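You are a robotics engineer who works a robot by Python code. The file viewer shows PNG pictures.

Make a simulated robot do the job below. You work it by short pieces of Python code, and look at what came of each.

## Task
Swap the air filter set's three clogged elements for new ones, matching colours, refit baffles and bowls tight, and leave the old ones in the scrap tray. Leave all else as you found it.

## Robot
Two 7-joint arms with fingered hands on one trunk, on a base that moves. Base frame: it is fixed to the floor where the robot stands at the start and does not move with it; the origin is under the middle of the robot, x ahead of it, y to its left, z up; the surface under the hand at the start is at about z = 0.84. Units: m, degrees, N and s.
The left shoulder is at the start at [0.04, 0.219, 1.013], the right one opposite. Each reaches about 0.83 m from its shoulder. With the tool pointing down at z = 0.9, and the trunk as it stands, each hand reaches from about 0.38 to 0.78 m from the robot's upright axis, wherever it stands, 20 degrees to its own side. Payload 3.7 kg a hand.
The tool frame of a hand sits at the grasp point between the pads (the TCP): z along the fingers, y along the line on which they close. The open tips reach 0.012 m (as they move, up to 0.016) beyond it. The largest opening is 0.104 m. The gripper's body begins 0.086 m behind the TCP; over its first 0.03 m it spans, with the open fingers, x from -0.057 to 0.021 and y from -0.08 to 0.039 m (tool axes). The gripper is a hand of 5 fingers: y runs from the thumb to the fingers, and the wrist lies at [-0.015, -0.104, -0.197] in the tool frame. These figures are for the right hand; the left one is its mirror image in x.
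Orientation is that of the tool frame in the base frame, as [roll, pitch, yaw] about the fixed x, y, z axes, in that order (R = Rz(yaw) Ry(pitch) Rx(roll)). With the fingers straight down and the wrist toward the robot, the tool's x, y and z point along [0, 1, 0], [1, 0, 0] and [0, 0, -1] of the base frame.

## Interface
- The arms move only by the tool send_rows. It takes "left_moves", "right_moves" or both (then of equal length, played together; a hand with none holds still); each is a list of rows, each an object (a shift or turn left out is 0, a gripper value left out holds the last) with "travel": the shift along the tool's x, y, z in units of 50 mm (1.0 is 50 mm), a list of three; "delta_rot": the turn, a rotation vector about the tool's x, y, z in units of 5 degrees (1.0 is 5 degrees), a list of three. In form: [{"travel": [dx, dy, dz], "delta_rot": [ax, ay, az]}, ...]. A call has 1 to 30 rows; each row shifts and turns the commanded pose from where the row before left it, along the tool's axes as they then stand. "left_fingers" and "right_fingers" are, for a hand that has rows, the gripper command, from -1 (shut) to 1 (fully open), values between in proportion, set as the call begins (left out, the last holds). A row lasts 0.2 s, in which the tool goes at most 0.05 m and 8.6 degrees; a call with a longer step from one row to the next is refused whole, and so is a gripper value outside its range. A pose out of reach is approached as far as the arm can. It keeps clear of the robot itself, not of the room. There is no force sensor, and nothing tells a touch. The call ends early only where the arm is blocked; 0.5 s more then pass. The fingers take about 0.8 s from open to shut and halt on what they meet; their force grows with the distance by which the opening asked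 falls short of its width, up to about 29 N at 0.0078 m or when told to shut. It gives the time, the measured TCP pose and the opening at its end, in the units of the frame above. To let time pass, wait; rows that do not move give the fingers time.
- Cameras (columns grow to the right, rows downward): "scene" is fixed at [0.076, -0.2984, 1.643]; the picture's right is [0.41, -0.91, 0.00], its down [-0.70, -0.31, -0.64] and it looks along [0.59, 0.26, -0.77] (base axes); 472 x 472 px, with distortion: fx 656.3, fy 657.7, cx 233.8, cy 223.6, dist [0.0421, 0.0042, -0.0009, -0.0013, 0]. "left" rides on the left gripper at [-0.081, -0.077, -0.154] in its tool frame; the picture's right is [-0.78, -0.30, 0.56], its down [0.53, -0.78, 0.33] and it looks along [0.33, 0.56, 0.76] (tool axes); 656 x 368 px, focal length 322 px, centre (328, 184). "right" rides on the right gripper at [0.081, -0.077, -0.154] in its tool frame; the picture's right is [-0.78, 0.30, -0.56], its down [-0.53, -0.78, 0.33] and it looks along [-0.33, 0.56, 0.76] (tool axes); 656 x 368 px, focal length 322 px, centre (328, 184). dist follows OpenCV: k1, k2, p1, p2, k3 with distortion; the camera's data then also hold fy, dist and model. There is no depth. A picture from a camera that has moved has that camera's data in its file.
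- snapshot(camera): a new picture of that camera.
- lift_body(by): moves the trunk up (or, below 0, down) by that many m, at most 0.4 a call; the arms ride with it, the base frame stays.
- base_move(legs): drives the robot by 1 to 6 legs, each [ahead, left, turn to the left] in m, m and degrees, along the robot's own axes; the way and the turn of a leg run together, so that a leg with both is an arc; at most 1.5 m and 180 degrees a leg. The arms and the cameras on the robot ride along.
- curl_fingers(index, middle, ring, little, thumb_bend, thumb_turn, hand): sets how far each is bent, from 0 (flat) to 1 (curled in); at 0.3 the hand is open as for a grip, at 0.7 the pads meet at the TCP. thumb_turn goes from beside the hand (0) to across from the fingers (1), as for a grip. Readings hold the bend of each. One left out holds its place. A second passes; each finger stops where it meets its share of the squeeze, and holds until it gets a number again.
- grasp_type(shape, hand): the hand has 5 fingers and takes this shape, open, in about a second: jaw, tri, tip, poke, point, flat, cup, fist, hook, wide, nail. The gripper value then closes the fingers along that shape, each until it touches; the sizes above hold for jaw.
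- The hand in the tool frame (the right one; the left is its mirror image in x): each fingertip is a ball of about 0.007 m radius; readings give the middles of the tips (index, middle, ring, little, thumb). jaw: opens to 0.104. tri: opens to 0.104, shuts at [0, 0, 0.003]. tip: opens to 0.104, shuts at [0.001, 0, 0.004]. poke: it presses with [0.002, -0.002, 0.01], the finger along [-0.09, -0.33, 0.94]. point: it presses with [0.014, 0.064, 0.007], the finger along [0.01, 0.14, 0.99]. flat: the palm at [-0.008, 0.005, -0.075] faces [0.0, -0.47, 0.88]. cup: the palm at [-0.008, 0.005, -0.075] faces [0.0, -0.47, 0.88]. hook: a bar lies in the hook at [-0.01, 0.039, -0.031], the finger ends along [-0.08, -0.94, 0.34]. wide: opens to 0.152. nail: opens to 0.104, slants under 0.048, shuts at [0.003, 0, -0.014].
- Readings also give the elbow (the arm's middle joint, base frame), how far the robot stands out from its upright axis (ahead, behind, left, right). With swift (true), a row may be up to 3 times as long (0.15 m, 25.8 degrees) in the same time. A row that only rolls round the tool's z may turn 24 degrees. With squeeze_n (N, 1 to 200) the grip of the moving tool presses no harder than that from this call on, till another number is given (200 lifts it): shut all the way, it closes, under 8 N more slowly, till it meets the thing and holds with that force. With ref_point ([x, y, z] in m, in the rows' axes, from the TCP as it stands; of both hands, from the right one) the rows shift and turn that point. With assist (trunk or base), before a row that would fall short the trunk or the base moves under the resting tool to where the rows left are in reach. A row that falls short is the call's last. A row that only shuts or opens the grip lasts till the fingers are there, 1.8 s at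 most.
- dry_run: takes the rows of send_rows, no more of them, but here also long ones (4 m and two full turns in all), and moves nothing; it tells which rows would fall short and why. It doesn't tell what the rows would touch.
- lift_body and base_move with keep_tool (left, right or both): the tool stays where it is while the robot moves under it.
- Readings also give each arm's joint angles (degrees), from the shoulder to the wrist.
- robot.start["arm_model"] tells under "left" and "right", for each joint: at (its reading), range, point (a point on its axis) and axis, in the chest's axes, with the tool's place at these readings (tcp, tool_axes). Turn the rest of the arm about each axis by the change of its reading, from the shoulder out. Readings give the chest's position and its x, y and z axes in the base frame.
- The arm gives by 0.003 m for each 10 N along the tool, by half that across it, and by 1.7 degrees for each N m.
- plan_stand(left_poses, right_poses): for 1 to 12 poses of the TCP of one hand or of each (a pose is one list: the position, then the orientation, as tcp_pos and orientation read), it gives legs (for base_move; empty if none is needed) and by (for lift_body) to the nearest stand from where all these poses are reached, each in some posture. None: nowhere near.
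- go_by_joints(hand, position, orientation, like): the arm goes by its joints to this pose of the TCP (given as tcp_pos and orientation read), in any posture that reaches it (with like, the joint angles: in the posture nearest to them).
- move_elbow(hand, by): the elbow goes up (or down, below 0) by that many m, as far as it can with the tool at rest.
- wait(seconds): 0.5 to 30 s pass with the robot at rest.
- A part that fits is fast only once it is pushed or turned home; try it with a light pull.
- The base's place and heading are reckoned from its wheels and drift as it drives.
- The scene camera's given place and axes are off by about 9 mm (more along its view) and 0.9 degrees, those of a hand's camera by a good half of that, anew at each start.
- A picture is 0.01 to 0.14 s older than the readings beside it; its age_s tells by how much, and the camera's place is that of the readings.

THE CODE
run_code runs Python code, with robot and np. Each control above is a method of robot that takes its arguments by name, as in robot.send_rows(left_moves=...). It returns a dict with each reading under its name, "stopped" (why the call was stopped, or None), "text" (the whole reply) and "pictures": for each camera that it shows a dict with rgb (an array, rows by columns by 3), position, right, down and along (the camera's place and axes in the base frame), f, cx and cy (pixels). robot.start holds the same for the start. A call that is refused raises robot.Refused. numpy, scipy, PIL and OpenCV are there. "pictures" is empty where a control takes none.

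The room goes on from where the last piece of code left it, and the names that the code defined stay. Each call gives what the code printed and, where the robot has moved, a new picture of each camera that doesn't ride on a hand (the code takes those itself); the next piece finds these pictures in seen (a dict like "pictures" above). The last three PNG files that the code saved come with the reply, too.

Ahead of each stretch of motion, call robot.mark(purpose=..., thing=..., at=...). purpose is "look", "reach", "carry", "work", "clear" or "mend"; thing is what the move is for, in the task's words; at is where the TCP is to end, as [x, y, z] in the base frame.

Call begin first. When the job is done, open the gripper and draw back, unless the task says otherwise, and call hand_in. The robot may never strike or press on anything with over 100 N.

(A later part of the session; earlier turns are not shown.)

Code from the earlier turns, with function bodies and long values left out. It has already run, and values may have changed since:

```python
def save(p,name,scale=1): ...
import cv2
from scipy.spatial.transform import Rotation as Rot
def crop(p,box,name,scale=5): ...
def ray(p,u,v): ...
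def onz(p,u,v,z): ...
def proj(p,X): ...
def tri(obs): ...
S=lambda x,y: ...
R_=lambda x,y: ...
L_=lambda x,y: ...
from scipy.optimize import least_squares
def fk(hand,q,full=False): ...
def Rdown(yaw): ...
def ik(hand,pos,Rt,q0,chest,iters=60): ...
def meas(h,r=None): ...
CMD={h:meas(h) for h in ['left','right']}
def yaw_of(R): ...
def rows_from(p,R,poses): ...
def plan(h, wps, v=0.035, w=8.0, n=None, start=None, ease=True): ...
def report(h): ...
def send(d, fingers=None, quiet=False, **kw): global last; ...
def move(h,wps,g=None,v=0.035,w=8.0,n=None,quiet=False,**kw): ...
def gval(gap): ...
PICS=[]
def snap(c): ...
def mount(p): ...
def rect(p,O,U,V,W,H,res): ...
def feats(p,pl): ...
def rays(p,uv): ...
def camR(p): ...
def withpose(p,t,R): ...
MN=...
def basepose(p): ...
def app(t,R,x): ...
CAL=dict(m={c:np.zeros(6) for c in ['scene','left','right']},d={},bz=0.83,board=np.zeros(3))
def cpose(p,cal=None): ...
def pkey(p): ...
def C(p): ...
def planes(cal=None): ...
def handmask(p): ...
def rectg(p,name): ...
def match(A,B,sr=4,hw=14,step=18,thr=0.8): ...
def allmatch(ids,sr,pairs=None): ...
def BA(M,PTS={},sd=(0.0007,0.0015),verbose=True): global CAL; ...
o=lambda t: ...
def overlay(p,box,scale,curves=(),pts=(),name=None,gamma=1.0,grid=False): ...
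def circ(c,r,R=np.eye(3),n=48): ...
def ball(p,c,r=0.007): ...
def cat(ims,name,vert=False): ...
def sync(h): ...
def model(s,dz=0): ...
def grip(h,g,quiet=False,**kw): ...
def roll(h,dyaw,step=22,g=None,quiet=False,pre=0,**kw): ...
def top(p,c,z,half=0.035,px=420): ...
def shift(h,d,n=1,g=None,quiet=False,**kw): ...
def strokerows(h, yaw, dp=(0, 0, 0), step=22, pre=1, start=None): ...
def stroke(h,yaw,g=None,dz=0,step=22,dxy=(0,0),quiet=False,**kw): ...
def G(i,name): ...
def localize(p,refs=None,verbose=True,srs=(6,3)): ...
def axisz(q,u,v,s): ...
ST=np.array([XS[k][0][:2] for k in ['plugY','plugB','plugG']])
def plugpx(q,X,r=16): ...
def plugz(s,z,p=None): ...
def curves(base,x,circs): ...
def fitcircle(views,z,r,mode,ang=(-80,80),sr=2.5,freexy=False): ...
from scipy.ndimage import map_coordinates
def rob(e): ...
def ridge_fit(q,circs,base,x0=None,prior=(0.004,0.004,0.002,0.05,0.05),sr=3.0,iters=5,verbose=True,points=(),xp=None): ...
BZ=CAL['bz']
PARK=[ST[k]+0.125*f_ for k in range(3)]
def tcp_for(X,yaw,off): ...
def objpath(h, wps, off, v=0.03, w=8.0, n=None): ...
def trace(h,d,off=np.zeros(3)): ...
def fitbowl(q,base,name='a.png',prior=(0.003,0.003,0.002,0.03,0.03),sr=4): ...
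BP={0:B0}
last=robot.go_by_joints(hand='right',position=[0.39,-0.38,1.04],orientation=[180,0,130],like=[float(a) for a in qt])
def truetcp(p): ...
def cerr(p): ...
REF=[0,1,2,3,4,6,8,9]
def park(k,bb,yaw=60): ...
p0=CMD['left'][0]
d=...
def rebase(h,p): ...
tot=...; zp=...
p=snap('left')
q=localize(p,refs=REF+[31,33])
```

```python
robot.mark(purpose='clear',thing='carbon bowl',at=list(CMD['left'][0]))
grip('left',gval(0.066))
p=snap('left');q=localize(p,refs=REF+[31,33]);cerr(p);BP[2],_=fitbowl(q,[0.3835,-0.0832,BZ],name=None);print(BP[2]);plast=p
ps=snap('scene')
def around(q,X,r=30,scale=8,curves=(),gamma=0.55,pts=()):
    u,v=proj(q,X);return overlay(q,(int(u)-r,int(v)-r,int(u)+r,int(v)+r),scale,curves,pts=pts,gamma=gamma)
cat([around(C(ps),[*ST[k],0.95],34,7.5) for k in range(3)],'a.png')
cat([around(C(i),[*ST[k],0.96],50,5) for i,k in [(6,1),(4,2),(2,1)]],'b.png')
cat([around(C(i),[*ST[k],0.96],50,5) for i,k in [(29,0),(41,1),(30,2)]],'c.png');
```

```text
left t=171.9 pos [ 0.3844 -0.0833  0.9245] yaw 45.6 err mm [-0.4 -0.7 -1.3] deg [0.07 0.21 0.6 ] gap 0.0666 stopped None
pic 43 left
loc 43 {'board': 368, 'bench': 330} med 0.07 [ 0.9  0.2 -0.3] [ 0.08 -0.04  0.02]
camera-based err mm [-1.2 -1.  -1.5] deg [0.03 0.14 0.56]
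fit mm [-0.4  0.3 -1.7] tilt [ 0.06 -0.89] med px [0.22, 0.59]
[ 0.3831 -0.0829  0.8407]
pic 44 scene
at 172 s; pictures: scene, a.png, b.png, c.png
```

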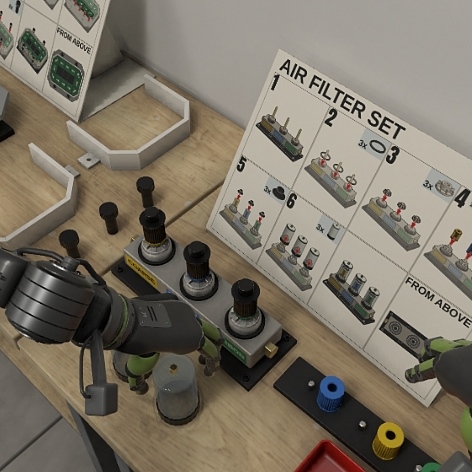

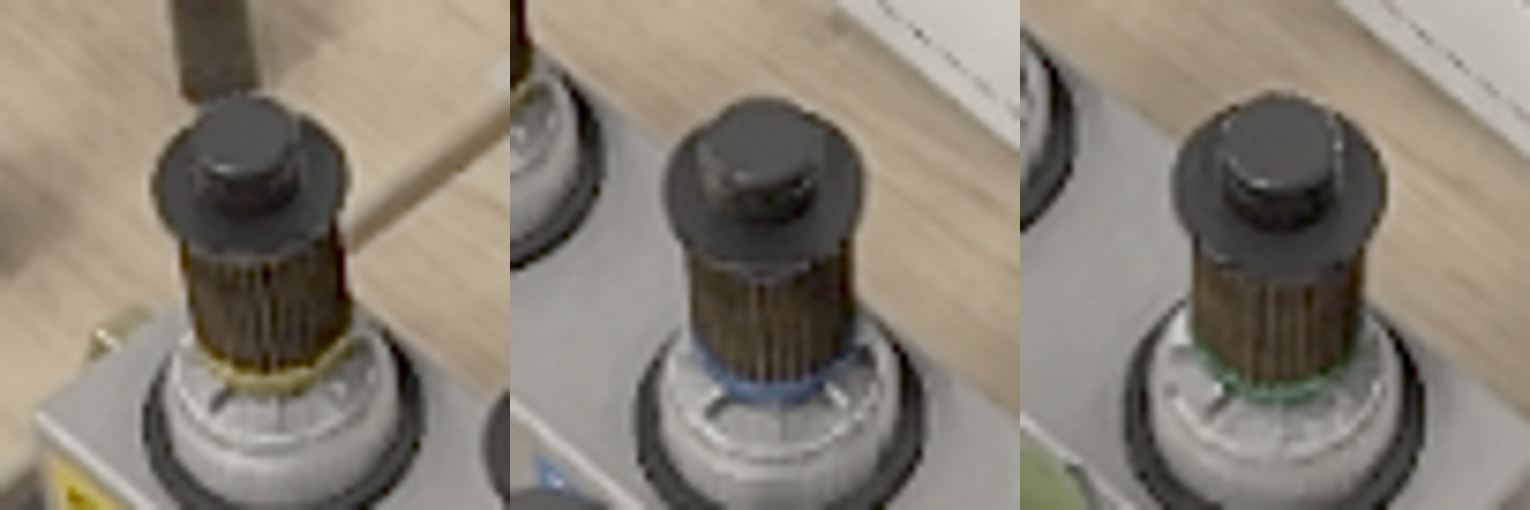

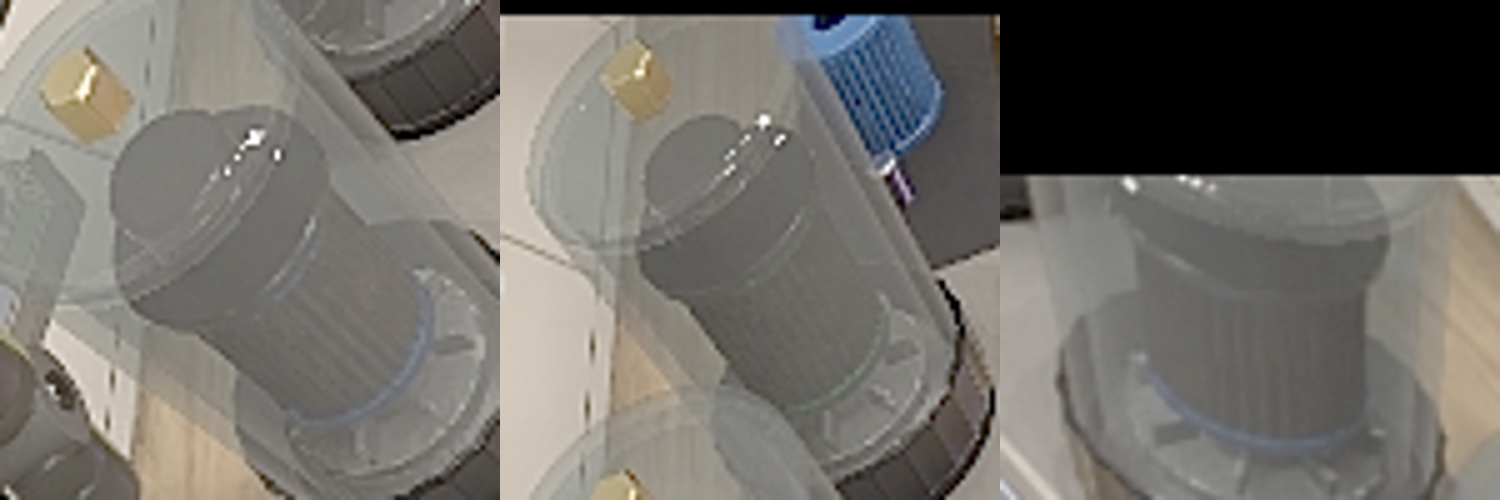

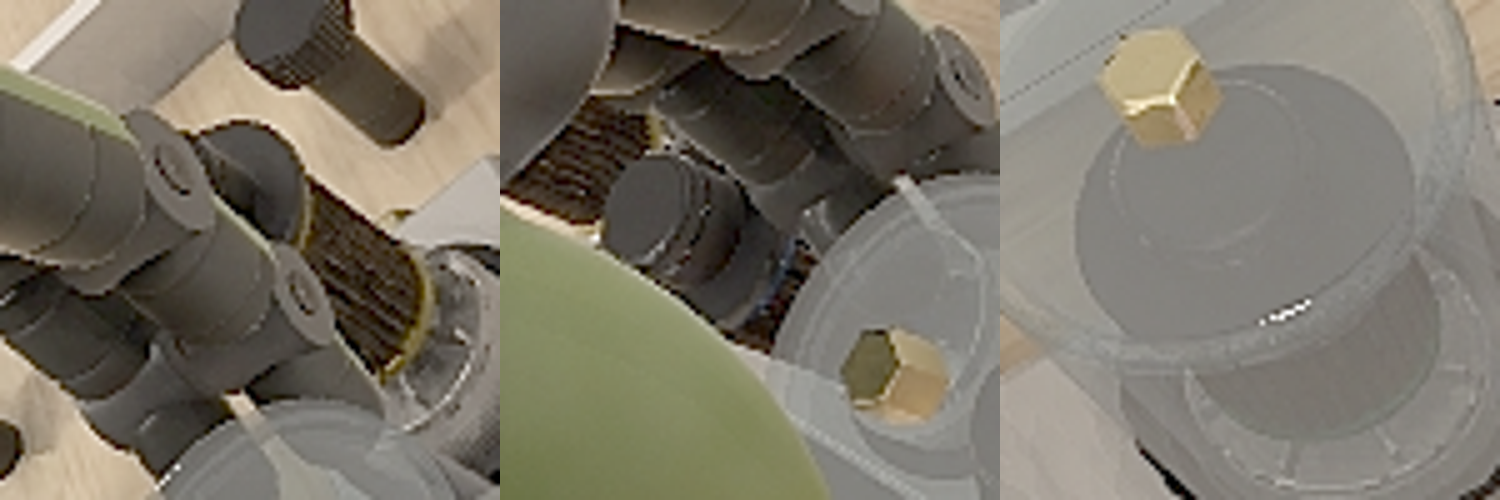

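```python
V=[(C(ps),ST[k]) for k in range(3)]+[(C(30),ST[2]),(C(1),ST[1]),(C(1),ST[0]),(C(3),ST[1]),(C(33),ST[2]),(C(23),ST[1])]
fl=fitcircle(V,0.968,0.017,'up',(60,300),sr=3);print('flange',fl)
hb=fitcircle([(C(6),ST[1]),(C(4),ST[2]),(C(4),ST[1]),(C(41),ST[1]),(C(ps),ST[1]),(C(ps),ST[2])],0.978,0.0095,'up',(130,230),sr=3);print('hub',hb)
def bmodel(s,dz=0): return [circ([*s,0.968+dz],0.017),circ([*s,0.9785+dz],0.0095),circ([*s,0.963],0.0143),circ([*s,0.924],0.0143),circ([*s,0.9005],0.027),circ([*s,0.912],0.022)]
cat([around(C(ps),[*ST[k],0.95],34,7.5,bmodel(ST[k])) for k in range(3)],'a.png')
cat([around(C(i),[*ST[k],0.96],50,5,bmodel(ST[k])) for i,k in [(6,1),(41,1),(30,2)]],'b.png');
```

```text
flange (array([ 0.9717,  0.0178, -0.    , -0.    ]), 0.2)
hub (array([0.9849, 0.0088, 0.    , 0.    ]), 0.17)
at 172 s; pictures: a.png, b.png
```

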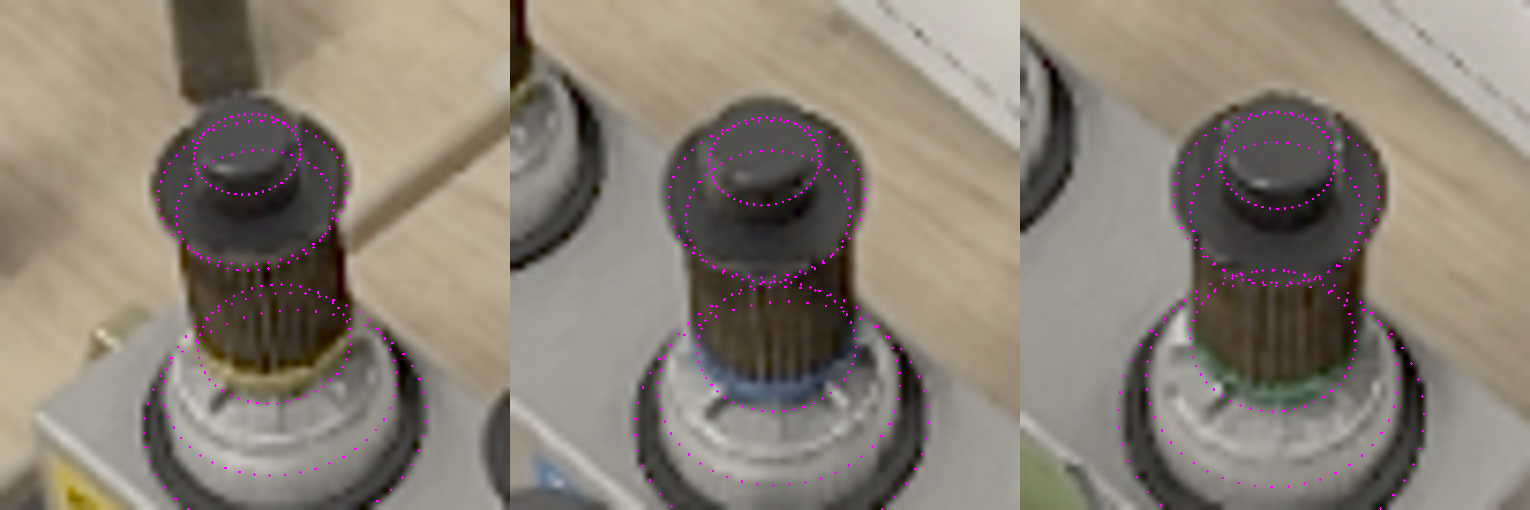

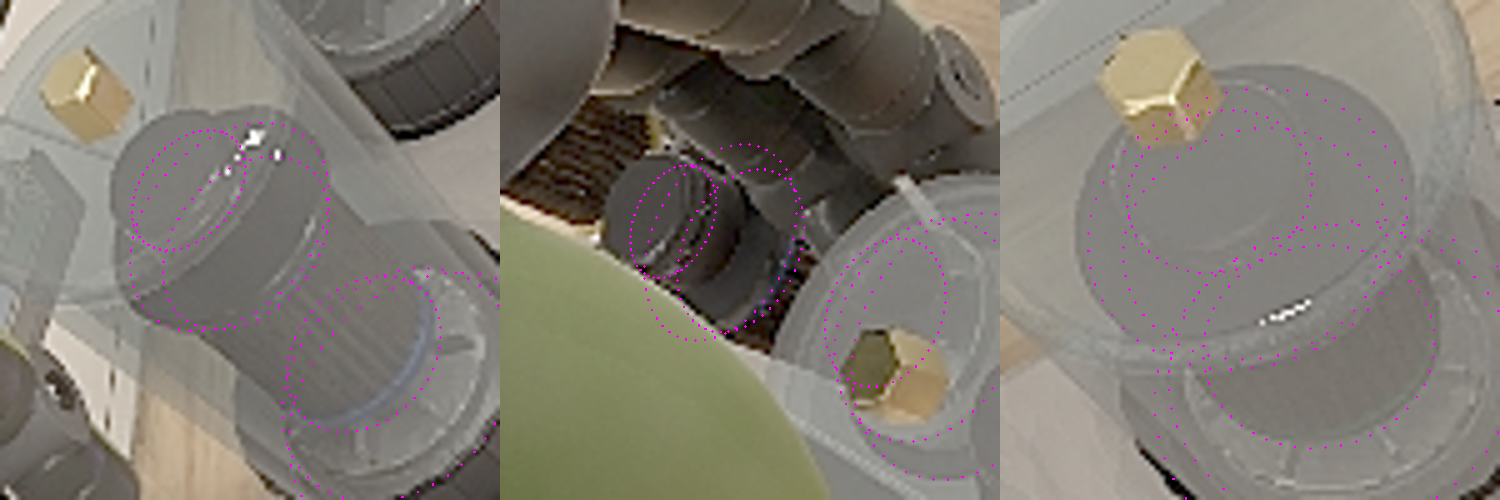

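```python
robot.mark(purpose='reach',thing='carbon baffle',at=[*ST[2],0.9835])
p0=CMD['left'][0]
move('left',[(p0+[0,0,0.034],42),([0.395,-0.087,0.995],33)],n=None) if False else None
d=plan('left',[(p0+[0,0,0.034],42),([0.40,-0.089,1.0],28),([0.47,-0.115,1.018],0),([*ST[2],1.005],-17),([*ST[2],0.984],-20)],v=0.03)
# the fingers narrow only once they are above the bowl
rows,end=d
pp,RR=CMD['left'];k=0
while pp[2]<0.968:
    r=rows[k];pp=pp+RR@np.array(r['travel'])*0.05;RR=RR@Rot.from_rotvec(np.radians(np.array(r['delta_rot'])*5)).as_matrix();k+=1
send({'left':(rows[:k],(pp,RR))},quiet=True)
send({'left':(rows[k:],end)},{'left':gval(0.04)})
p=snap('left');q=localize(p,refs=REF+[31,33]);cerr(p);print(last['left_fingertips'])
def bmodel(s,dz=0): return [circ([*s,0.9712+dz],0.0178),circ([*s,0.984+dz],0.0098),circ([*s,0.926],0.015),circ([*s,0.9005],0.027)]
overlay(q,(240,150,440,330),5,bmodel(ST[2]),gamma=0.55,name='a.png');
```

```text
left t=174.9 pos [ 0.5006 -0.1263  0.9827] yaw -19.9 err mm [-0.5 -0.9 -1.3] deg [-0.03 -0.09  0.1 ] gap 0.0385 stopped None
pic 45 left
loc 45 {'board': 8, 'bench': 254} med 0.07 [ 0.2 -0.5  0.6] [-0.01  0.04 -0.08]
camera-based err mm [-1.  -1.3 -1.9] deg [-0.01 -0.02  0.15]
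[[-0.0082, 0.0266, 0.0044], [0.0086, 0.027, 0.0038], [0.0256, -0.0073, -0.0541], [0.0363, -0.0079, -0.0613], [-0.0002, -0.0292, 0.0036]]
at 175 s; pictures: scene, a.png
```

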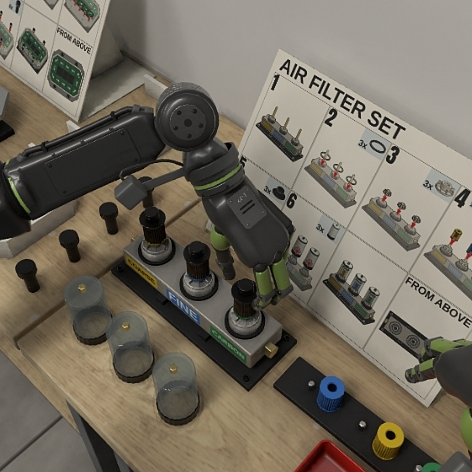

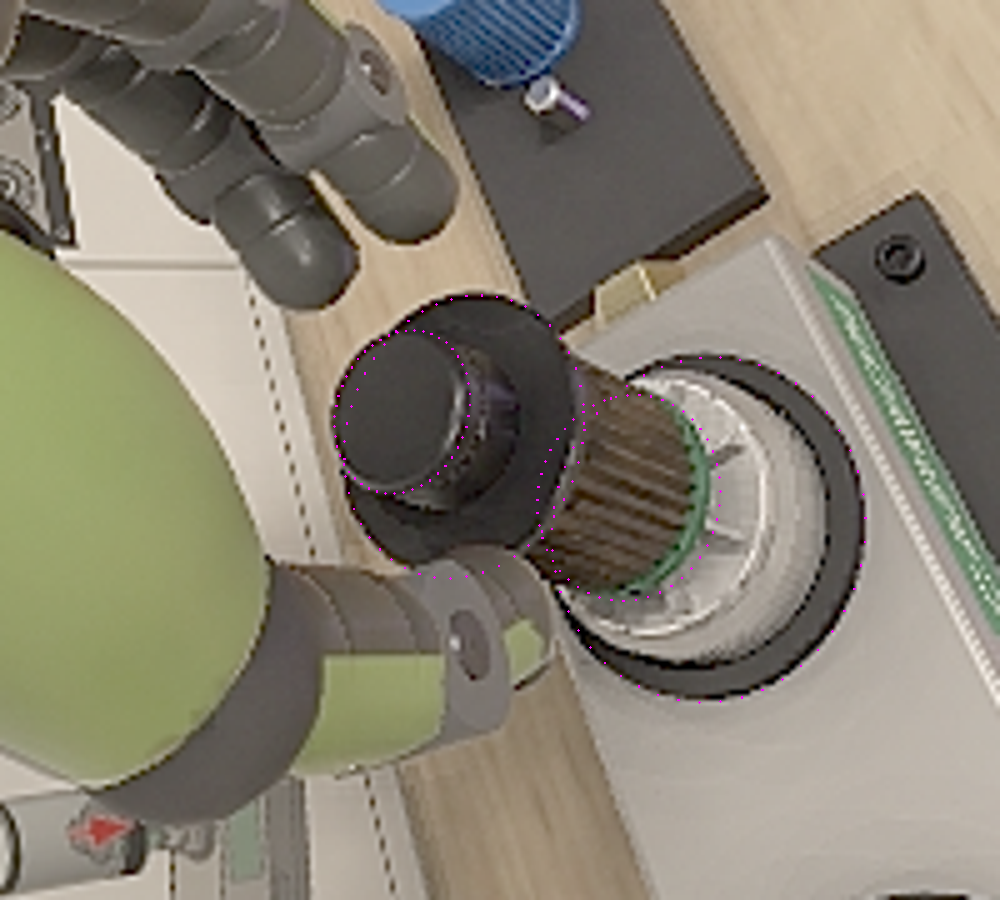

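```python
rebase('left',p)
def nudge_grip(h,target,g=-1,**kw):
    # small correction while the fingers begin to close; the zero row waits for them
    p0,R=CMD[h];target=np.array(target,float)
    return send({h:(rows_from(p0,R,[(target,R)])+[{'travel':[0,0,0]}]*4,(target,R))},{h:g},**kw)
BAF=[(0.0,0.0178,'up',(70,150)),(0.0,0.0178,'up',(200,290)),(0.0128,0.0098,'any',(0,360))]
robot.mark(purpose='work',thing='carbon baffle',at=[*ST[2],0.986])
nudge_grip('left',[*ST[2],0.9832],squeeze_n=25);print(last['left_fingertips'])
pa=snap('left');qa_=localize(pa,refs=REF+[31,33]);cerr(pa)
stroke('left',122,dz=0.0006);print(last['left_fingertips'])
pb=snap('left');qb_=localize(pb);cerr(pb)
cat([overlay(x,(260,170,420,320),5,bmodel(ST[2]),gamma=0.5) for x in (qa_,qb_)],'a.png');
```

```text
left t=176.4 pos [ 0.5026 -0.1266  0.9821] yaw -19.9 err mm [ 1.5 -1.2 -1.1] deg [-0.   0.   0.1] gap 0.014 stopped None
[[-0.0091, 0.0119, 0.0045], [0.0093, 0.0133, 0.003], [0.0248, -0.0077, -0.0572], [0.0361, -0.0075, -0.063], [-0.0014, -0.0137, 0.0021]]
pic 46 left
loc 46 {'board': 10, 'bench': 255} med 0.07 [ 1.6 -0.3 -1.2] [-0.07  0.01 -0.1 ]
camera-based err mm [ 0.2  0.4 -1.1] deg [0.04 0.03 0.21]
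left t=178.7 pos [ 0.5071 -0.1224  0.987 ] yaw 122.7 err mm [6.  3.  3.2] deg [-0.07 -0.64  0.7 ] gap 0.0038 stopped None
[[-0.0112, 0.0098, 0.0045], [0.0108, 0.0018, -0.0006], [0.025, -0.0039, -0.0651], [0.0363, -0.005, -0.0702], [-0.0073, 0.0044, -0.0025]]
pic 47 left
loc 47 {'board': 768, 'bench': 3} med 0.07 [-0.3  1.4  1.3] [0.02 0.06 0.05]
camera-based err mm [5.1 3.8 1.9] deg [-0.11 -0.62  0.63]
at 179 s; pictures: scene, a.png
```

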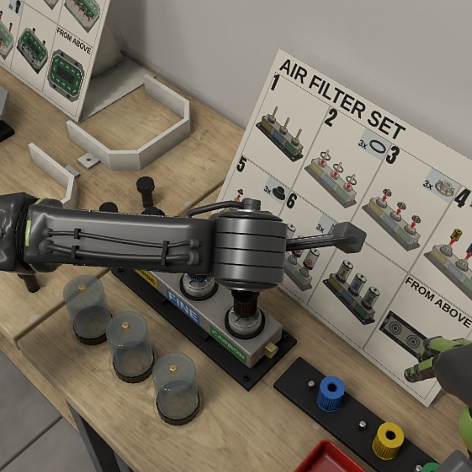

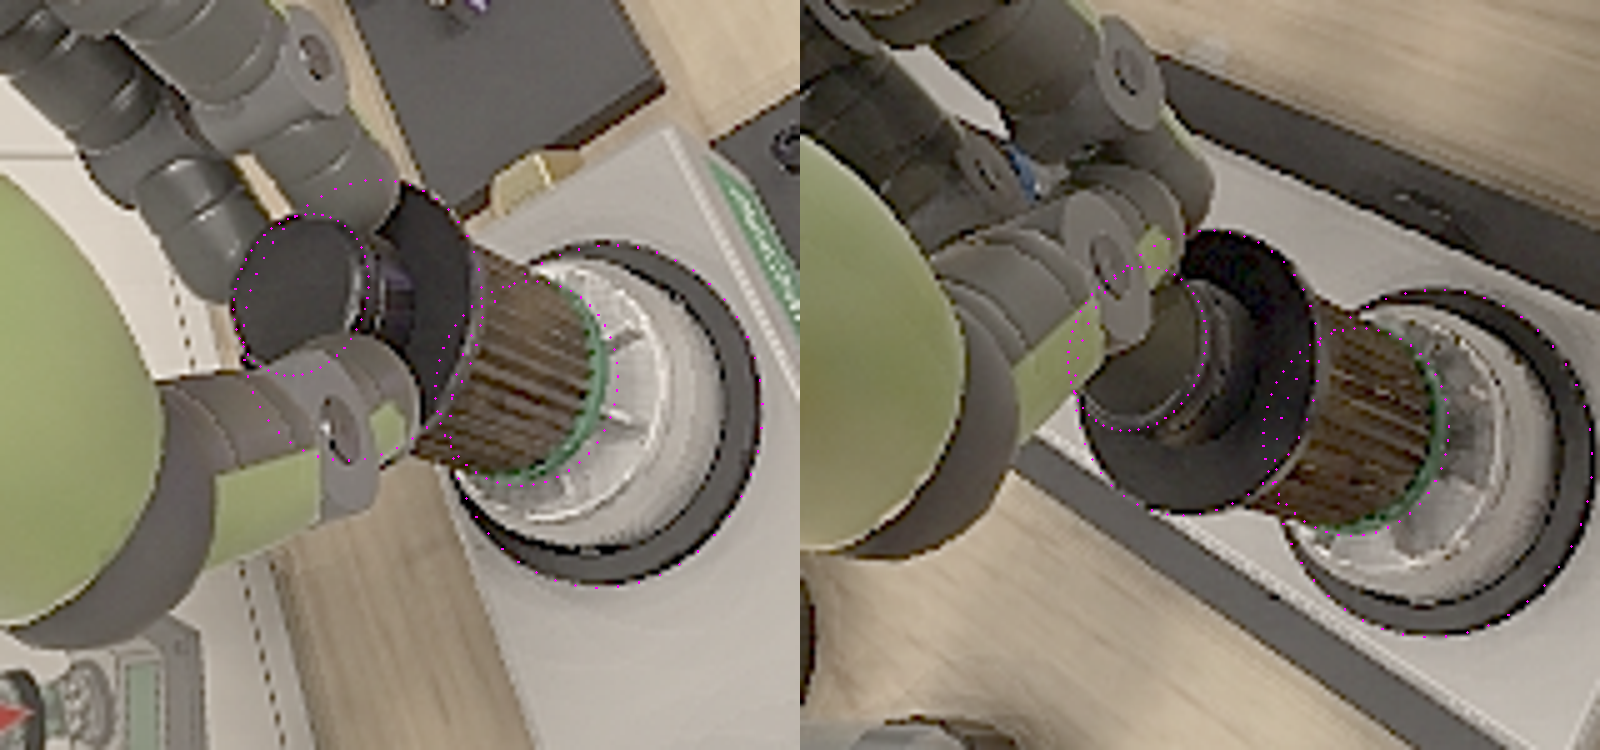

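```python
robot.mark(purpose='mend',thing='carbon baffle',at=[*ST[2],0.982])
stroke('left',-20,g=gval(0.04),dz=-0.0012);print(last['left_fingertips'])
p=snap('left');q=localize(p,refs=REF+[31,33]);cerr(p)
def bafz(q,s,z0=0.9712,verbose=True,circs=None):
    x=ridge_fit(q,circs or [(0,0.0178,'up',(70,125)),(0.0128,0.0098,'any',(0,360))],[*s,z0],prior=(1e-5,1e-5,0.003,1e-4,1e-4),sr=2.5,verbose=verbose);return z0+x[2]
print(bafz(C(45),ST[2]),bafz(q,ST[2]))
cat([overlay(x,(260,170,420,320),5,bmodel(ST[2]),gamma=0.5) for x in (C(45),q)],'a.png');
cat([top(x,ST[2],0.9712,0.025,700).point(lambda v:255*(v/255)**0.5) for x in (PICS[45],p)],'b.png');
```

```text
left t=182.4 pos [ 0.5022 -0.124   0.9822] yaw -19.7 err mm [ 1.1  1.4 -0.4] deg [-0.   0.   0.3] gap 0.0415 stopped None
[[-0.0095, 0.0268, 0.0042], [0.008, 0.0265, 0.0039], [0.0247, -0.0075, -0.0553], [0.036, -0.0097, -0.0615], [-0.0003, -0.028, 0.0035]]
pic 48 left
loc 48 {'board': 11, 'bench': 255} med 0.08 [-0.6 -0.4 -0.5] [ 0.11  0.13 -0.06]
camera-based err mm [0.5 1.1 0.3] deg [0.02 0.17 0.24]
fit mm [-0. -0.  1.] tilt [-0.  0.] med px [0.2, 0.41]
fit mm [-0.  -0.   1.1] tilt [-0.  0.] med px [0.18, 0.45]
0.9721898054960364 0.9723176262569249
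at 182 s; pictures: scene, a.png, b.png
```

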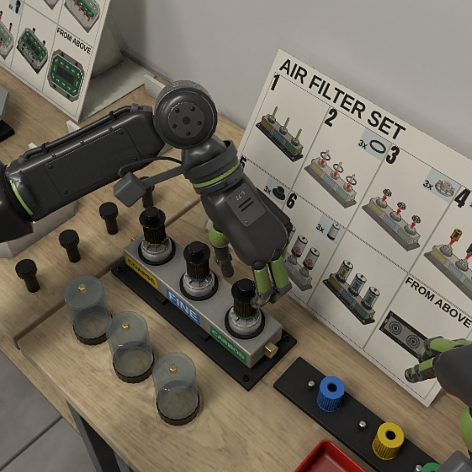

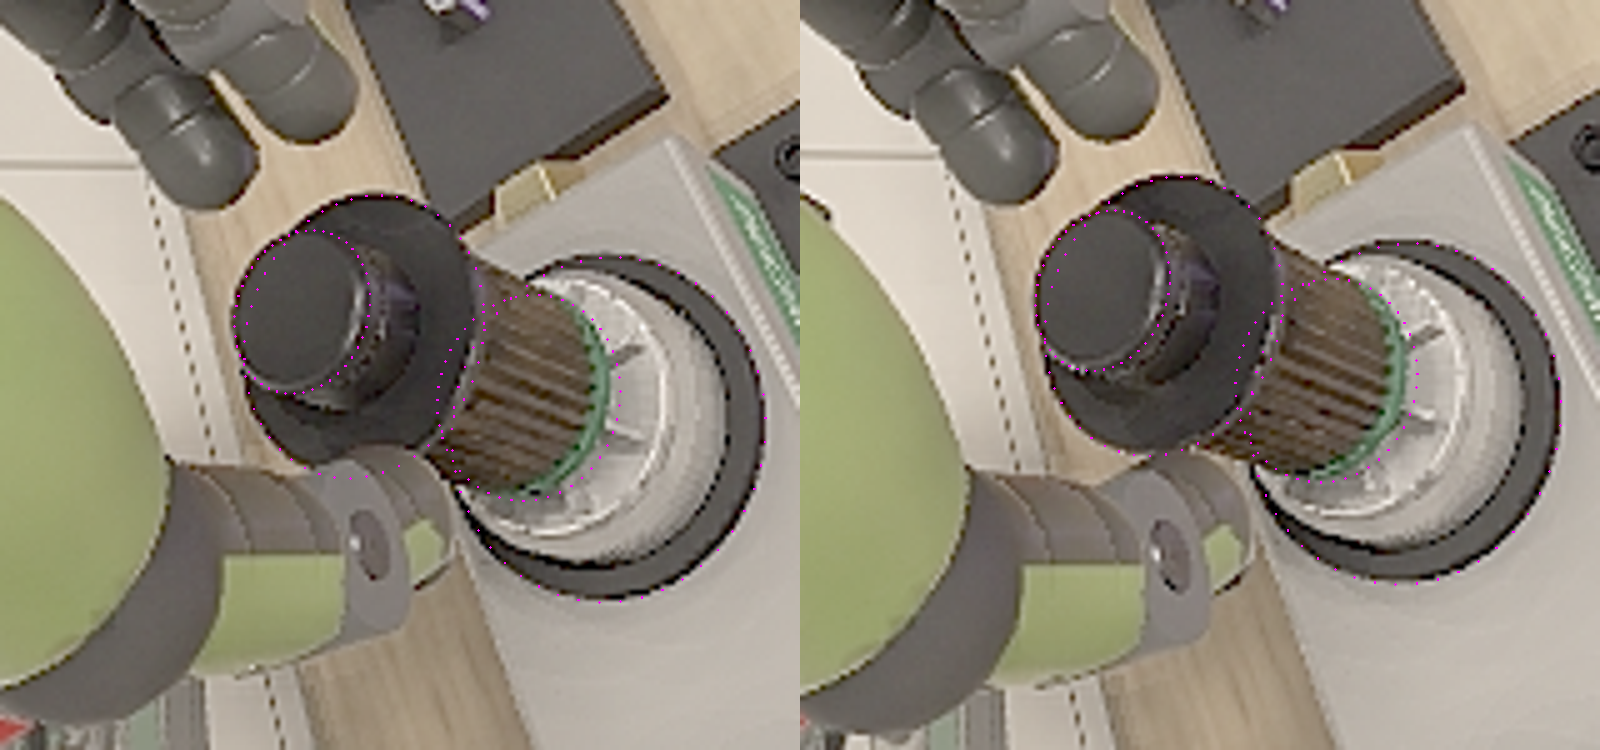

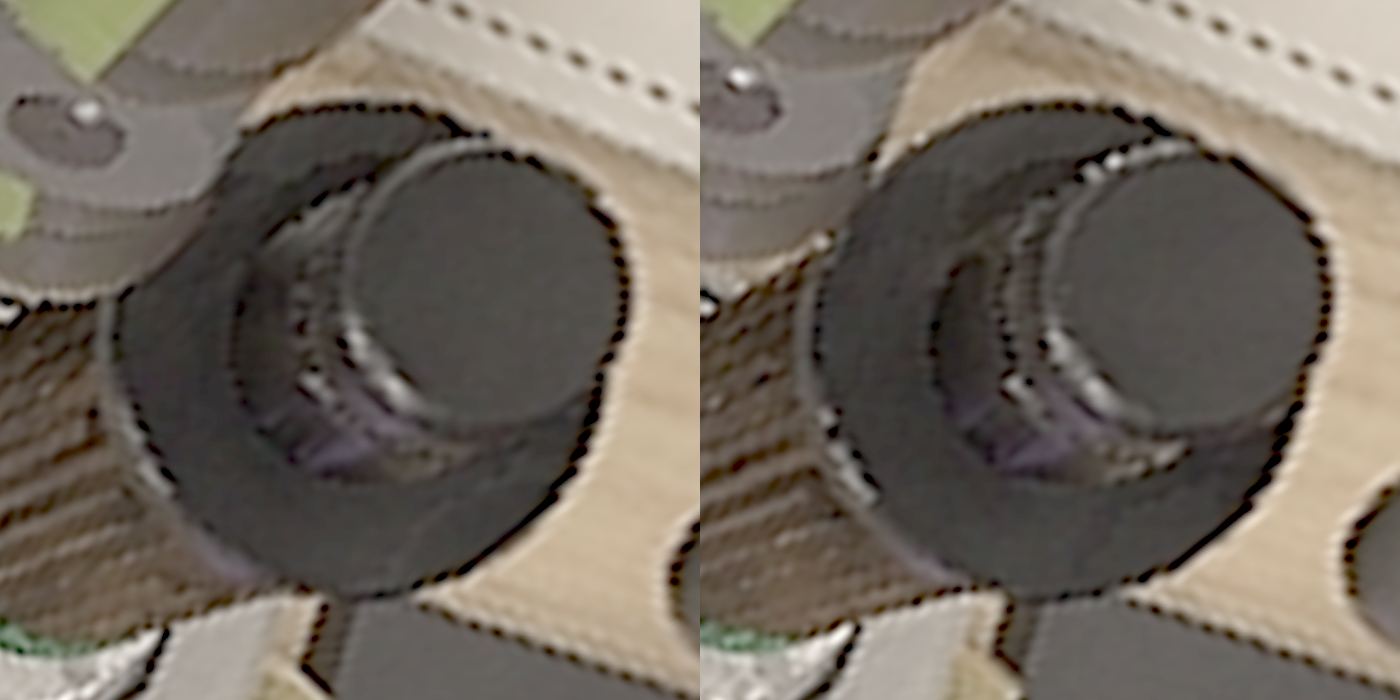

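```python
rebase('left',p)
robot.mark(purpose='reach',thing='carbon baffle',at=[*ST[2],0.9735])
shift('left',np.array([*ST[2],0.9735])-CMD['left'][0],2,g=gval(0.047))
robot.mark(purpose='work',thing='carbon baffle',at=[*ST[2],0.976])
grip('left',-1,squeeze_n=20);print(last['left_fingertips'])
pa=snap('left');qa_=localize(pa,refs=REF+[31,33]);cerr(pa)
roll('left',32,8);print(last['left_fingertips'])
pb=snap('left');qb_=localize(pb);cerr(pb)
cat([overlay(x,(260,170,420,320),5,gamma=0.5) for x in (qa_,qb_)],'a.png');
```

```text
left t=183.2 pos [ 0.501  -0.1257  0.9738] yaw -19.6 err mm [-0.1 -0.3  0.3] deg [0.13 0.06 0.4 ] gap 0.0463 stopped None
left t=184.5 pos [ 0.5005 -0.1267  0.976 ] yaw -19.6 err mm [-0.6 -1.3  2.5] deg [-0.19  0.07  0.4 ] gap 0.0266 stopped None
[[-0.0078, 0.0156, 0.003], [0.0091, 0.0181, 0.0035], [0.0244, -0.0077, -0.0579], [0.036, -0.0078, -0.0637], [-0.0018, -0.0163, 0.0009]]
pic 49 left
loc 49 {'board': 8, 'bench': 253} med 0.08 [ 0.6  0.2 -0.7] [-0.04  0.1  -0.02]
camera-based err mm [-1.1 -0.2  2.5] deg [-0.09  0.11  0.4 ]
left t=185.7 pos [ 0.4947 -0.1287  0.976 ] yaw 11.1 err mm [-6.4 -3.3  2.5] deg [-0.33  0.14 -0.9 ] gap 0.0212 stopped None
[[-0.0085, 0.0127, 0.0015], [0.0071, 0.0182, 0.0029], [0.0248, -0.006, -0.0652], [0.0374, -0.0061, -0.0696], [0.0091, -0.0147, 0.0006]]
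pic 50 left
loc 50 {'board': 80, 'bench': 141} med 0.10 [-0.4  0.  -0.6] [ 0.04  0.06 -0.16]
camera-based err mm [-6.6 -3.2  3. ] deg [-0.42  0.27 -0.82]
at 186 s; pictures: scene, a.png
```

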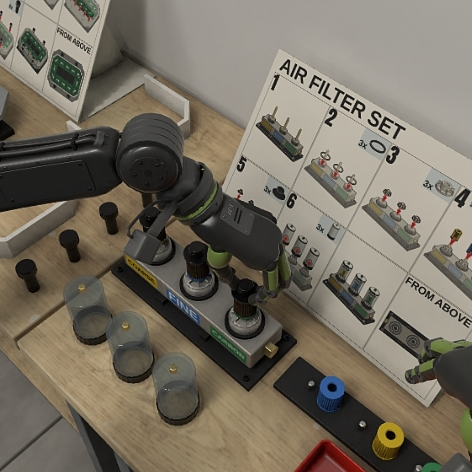

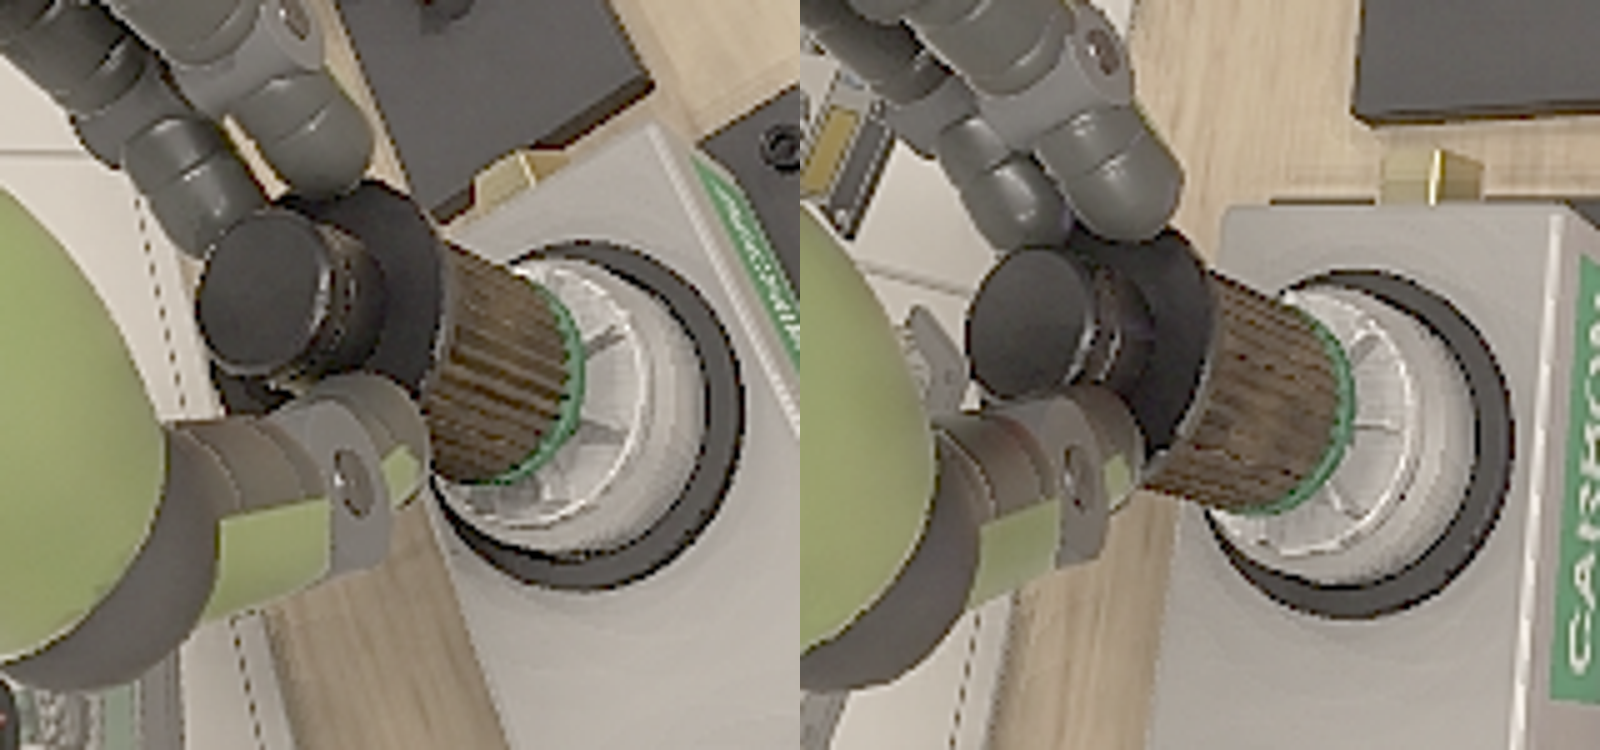

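```python
robot.mark(purpose='mend',thing='carbon baffle',at=[*ST[2],0.9735])
stroke('left',-20,g=gval(0.047));print(last['left_fingertips'])
p=snap('left');q=localize(p,refs=REF+[31,33]);cerr(p);print(bafz(q,ST[2]))
def toolcam(p):
    mt,mR=app(*MN[p['cam']],CAL['m'][p['cam']]);return withpose(p,mt,mR)
ims=[]
for i in [45,48,p['id']]:
    qq=toolcam(PICS[i]);T=np.array(PICS[i]['tips'])
    ims.append(overlay(qq,(280,150,350,230),8,[ball(qq,x-[0,0,dz],0.0062) for x in T[:2] for dz in [0.003]],pts=list(T[:2]),gamma=0.6))
cat(ims,'a.png')
cat([top(x,ST[2],0.9712,0.025,700).point(lambda v:255*(v/255)**0.5) for x in (PICS[48],p)],'b.png');
```

```text
left t=187.6 pos [ 0.5011 -0.1262  0.9737] yaw -19.6 err mm [-0.  -0.8  0.2] deg [-0.12  0.26  0.4 ] gap 0.0471 stopped None
[[-0.009, 0.0314, 0.0034], [0.0095, 0.0313, 0.0037], [0.025, -0.0076, -0.0552], [0.0367, -0.0079, -0.0617], [-0.0005, -0.0322, 0.0028]]
pic 51 left
loc 51 {'board': 7, 'bench': 240} med 0.08 [0.2 0.6 0.2] [0.02 0.06 0.03]
camera-based err mm [ 0.2 -0.4 -0.4] deg [-0.08  0.28  0.35]
fit mm [-0.  -0.   0.9] tilt [-0.  0.] med px [0.2, 0.4]
0.9721366635840794
at 188 s; pictures: scene, a.png, b.png
```

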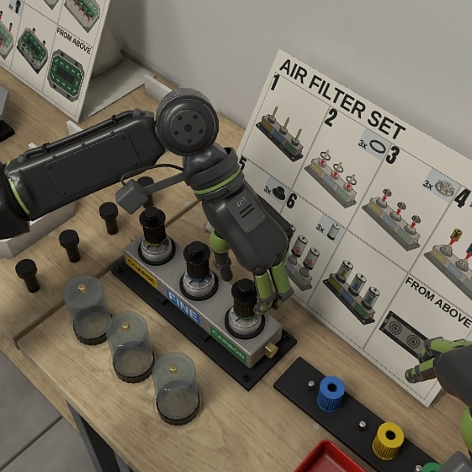

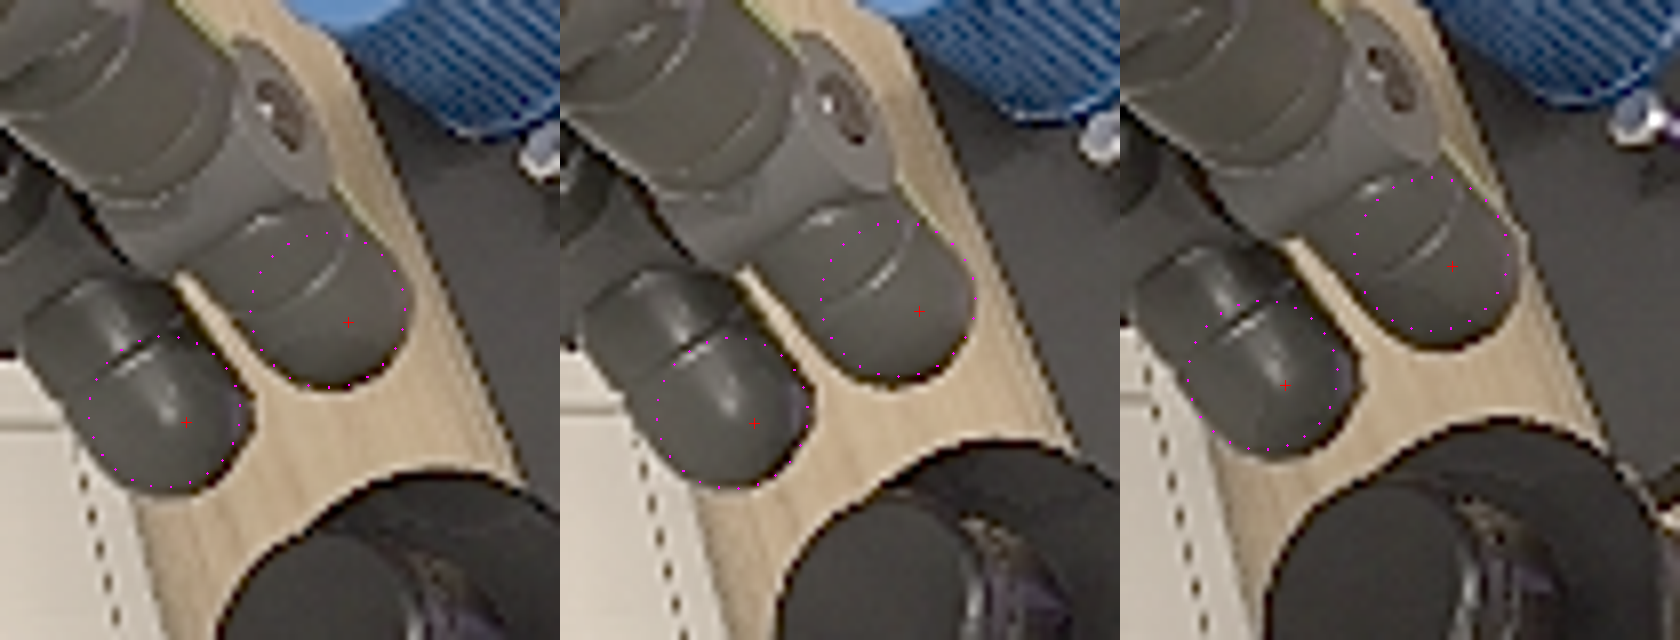

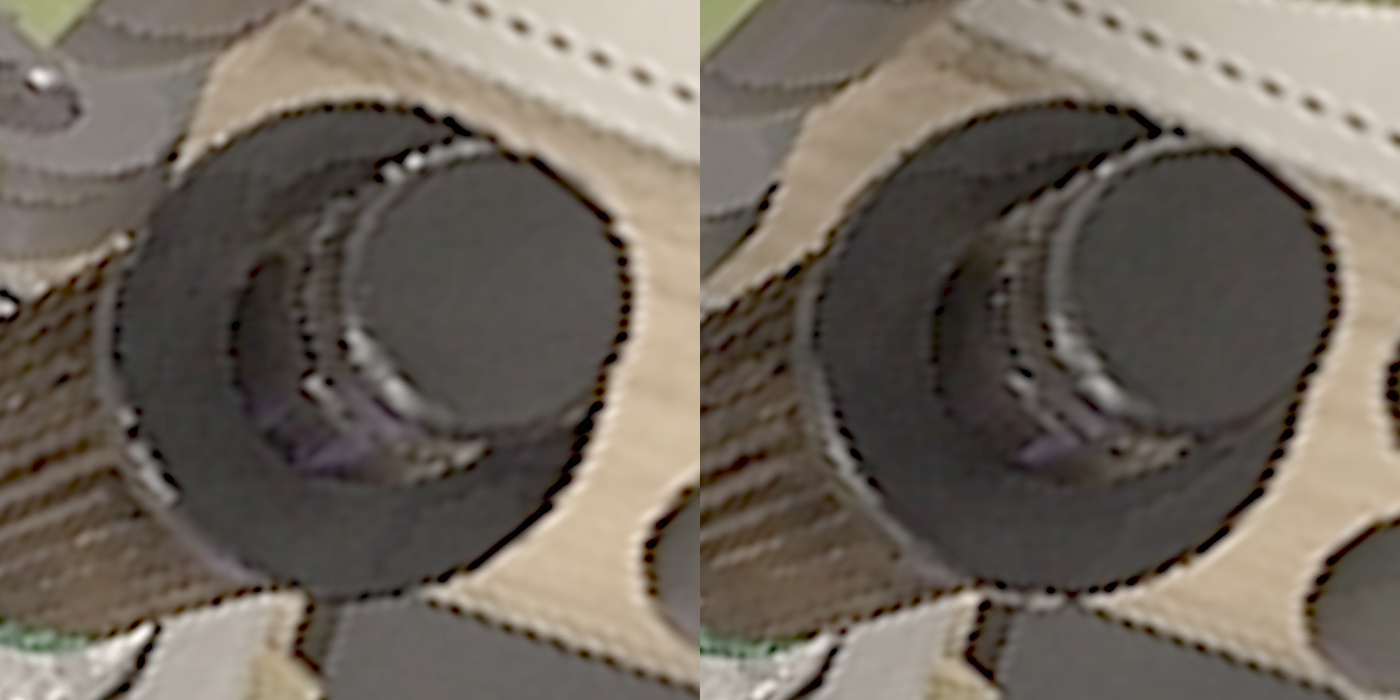

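```python
rebase('left',p)
robot.mark(purpose='work',thing='carbon baffle',at=[*ST[2],0.969])
shift('left',np.array([*ST[2],0.9688])-CMD['left'][0],1)
grip('left',-1,squeeze_n=29);print(last['left_fingertips'],last['left_bend'])
pa=snap('left');qa_=localize(pa,refs=REF+[31,33]);cerr(pa)
ps=snap('scene')
cat([overlay(qa_,(260,170,420,320),5,gamma=0.5),around(C(ps),[*ST[2],0.975],37,10)],'a.png');
```

```text
left t=188.3 pos [ 0.5022 -0.1258  0.9694] yaw -19.4 err mm [ 1.1 -0.4  0.6] deg [0.03 0.09 0.6 ] gap 0.0471 stopped None
left t=189.8 pos [ 0.5017 -0.126   0.9697] yaw -19.4 err mm [ 0.6 -0.6  0.9] deg [ 0.  -0.   0.6] gap 0.0227 stopped None
[[-0.009, 0.017, 0.0025], [0.0084, 0.0179, 0.0034], [0.0247, -0.0072, -0.0589], [0.0356, -0.008, -0.0657], [-0.002, -0.0176, 0.0018]] [0.63, 0.62, 0.98, 0.99, 0.6, 1.0]
pic 52 left
loc 52 {'board': 6, 'bench': 242} med 0.09 [ 0.6  0.1 -0.6] [ 0.07  0.16 -0.09]
camera-based err mm [-0.4  0.3  0.7] deg [0.07 0.18 0.58]
pic 53 scene
at 190 s; pictures: scene, a.png
```

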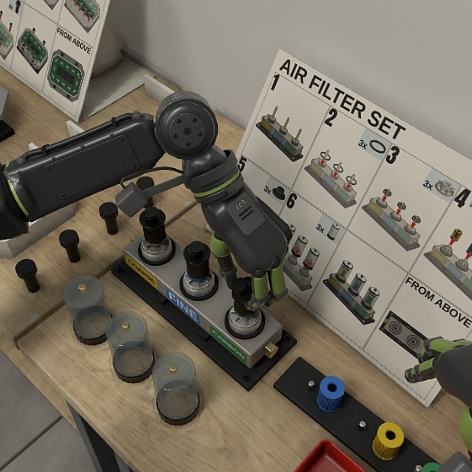

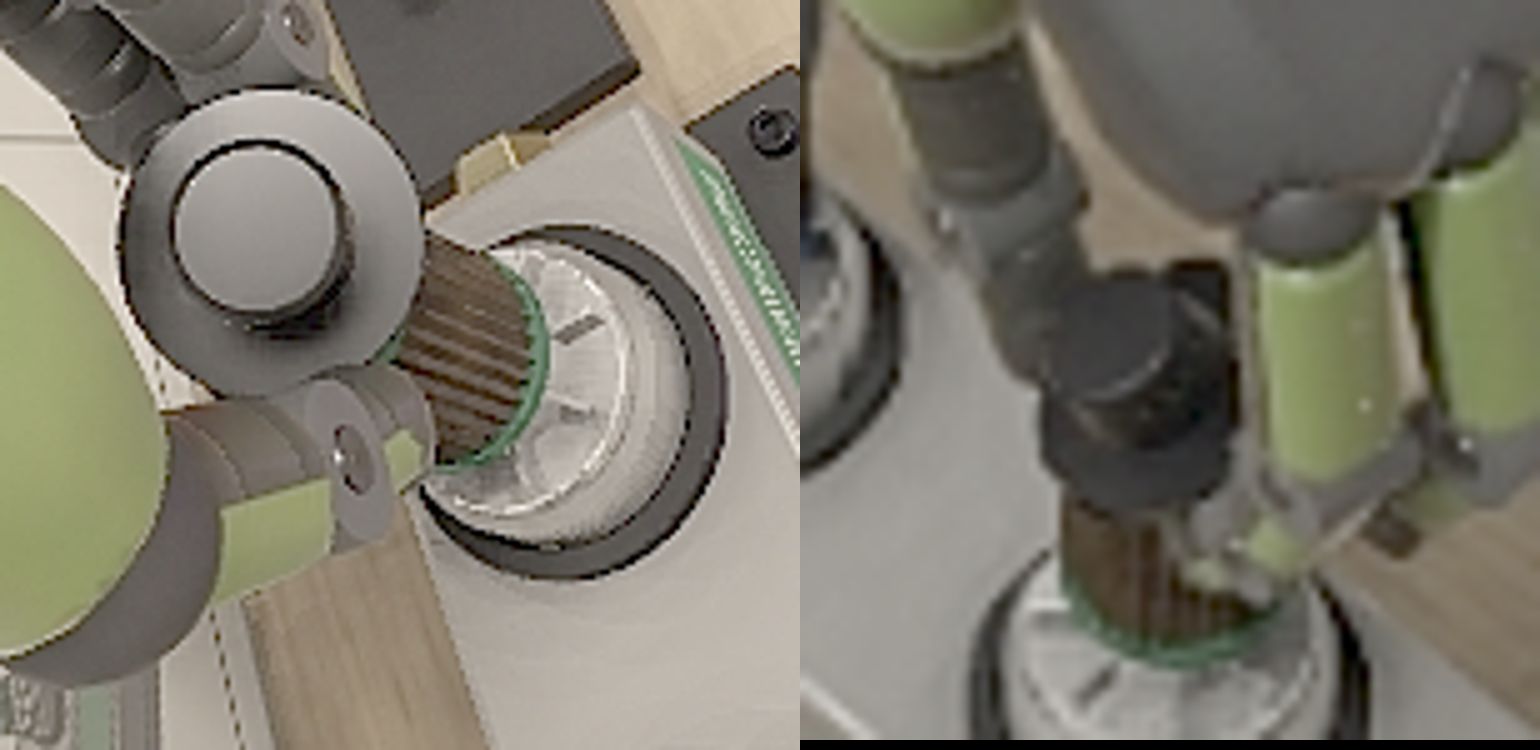

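```python
def edgepts(q,uv0,mode='any',sr=2.5): pass
def fitpose(views,circs,X0,n0,iters=6,sr=3,prior=(0.004,0.15),verbose=True):
    # views: list of (q, maskfun); circs: (dz,r,mode); free centre and axis
    X0=np.array(X0,float);n0=np.array(n0,float)/np.linalg.norm(n0);e1=np.cross(n0,[0,1,0]);e1/=np.linalg.norm(e1);R0=np.array([e1,np.cross(n0,e1),n0]).T
    N=72;A=np.linspace(0,2*np.pi,N,endpoint=False)
    def P3(x,c,da=0,rr=1): return X0+x[:3]+np.c_[rr*c[1]*np.cos(A+da),rr*c[1]*np.sin(A+da),np.full(N,c[0])]@(R0@Rot.from_rotvec([x[3],x[4],0]).as_matrix()).T
    Gs=[cv2.GaussianBlur(np.log(cv2.cvtColor(np.asarray(q['rgb']).astype(np.uint8),cv2.COLOR_RGB2GRAY).astype(np.float32)+12),(0,0),0.6) for q,_ in views]
    x=np.zeros(5)
    for it in range(iters):
        obs=[];s=np.arange(-sr,sr+.01,0.2)
        for (q,mf),g in zip(views,Gs):
            for ci,c in enumerate(circs):
                u=proj(q,P3(x,c));t=proj(q,P3(x,c,0.01))-u;t/=np.linalg.norm(t,axis=1,keepdims=True);n=np.c_[-t[:,1],t[:,0]];n*=np.sign(np.sum((u-proj(q,P3(x,c,0,0)))*n,1))[:,None]
                Q=u[:,None]+s[None,:,None]*n[:,None];I=lambda Q:map_coordinates(g,[Q[...,1]-0.5,Q[...,0]-0.5],order=1,mode='nearest');o=n[:,None]
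                sc={'dark':lambda:(I(Q+1.5*o)+I(Q-1.5*o))/2-I(Q),'bright':lambda:I(Q)-(I(Q+1.5*o)+I(Q-1.5*o))/2,'up':lambda:I(Q+0.7*o)-I(Q-0.7*o),'down':lambda:I(Q-0.7*o)-I(Q+0.7*o),'any':lambda:np.abs(I(Q+0.7*o)-I(Q-0.7*o))}[c[2]]()
                k=sc.argmax(1);w=sc.max(1);w=np.clip(w/max(np.percentile(w,70),1e-6),0,1)*((k>0)&(k<len(s)-1))
                if mf: w=w*mf(ci,u,n)
                obs.append((q,c,Q[np.arange(N),k],n,w))
        res=lambda x:np.r_[np.concatenate([0.5*rob(np.sum((proj(q,P3(x,c))-o)*n,1)/0.4)*w for q,c,o,n,w in obs]),x[:3]/prior[0],x[3:]/prior[1]]
        x=least_squares(res,x,x_scale=[0.001]*3+[0.03]*2).x;sr=max(1.5,sr*0.8)
    R=R0@Rot.from_rotvec([x[3],x[4],0]).as_matrix();X=X0+x[:3]
    if verbose: print('centre',X,'axis',R[:,2],'tilt %.1f'%np.degrees(np.arccos(R[2,2])))
    return X,R
t,R=truetcp(pa)
Xb,Rb=fitpose([(qa_,None),(C(ps),None)],[(0,0.0178,'up'),(0.0142,0.009,'down')],t+R@[0.001,0.0085,-0.010],R@[-0.33,-0.38,-0.86],prior=(0.004,0.2))
print('in tool',R.T@(Xb-t),R.T@Rb[:,2],'rel station',Xb[:2]-ST[2])
cv=[circ(Xb,0.0178,Rb),circ(Xb+0.0145*Rb[:,2],0.009,Rb),circ([*ST[2],0.967],0.015)]
tips=[t+R@(np.array(x)-[0,0,0.0025]) for x in np.array(last['left_fingertips'])[[0,1,4]]]
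cat([overlay(qa_,(260,170,420,320),5,cv+[ball(qa_,x,0.0065) for x in tips],gamma=0.5),around(C(ps),[*ST[2],0.975],37,10,cv+[ball(C(ps),x,0.0065) for x in tips])],'a.png');
pr=snap('right');save(pr,'b.png',2)
```

```text
centre [ 0.4966 -0.1316  0.9854] axis [-0.2587  0.5721  0.7783] tilt 38.9
in tool [-0.0018  0.0076 -0.0159] [-0.4368 -0.4536 -0.7768] rel station [-0.0045 -0.0062]
pic 54 right
at 190 s; pictures: a.png, b.png
```

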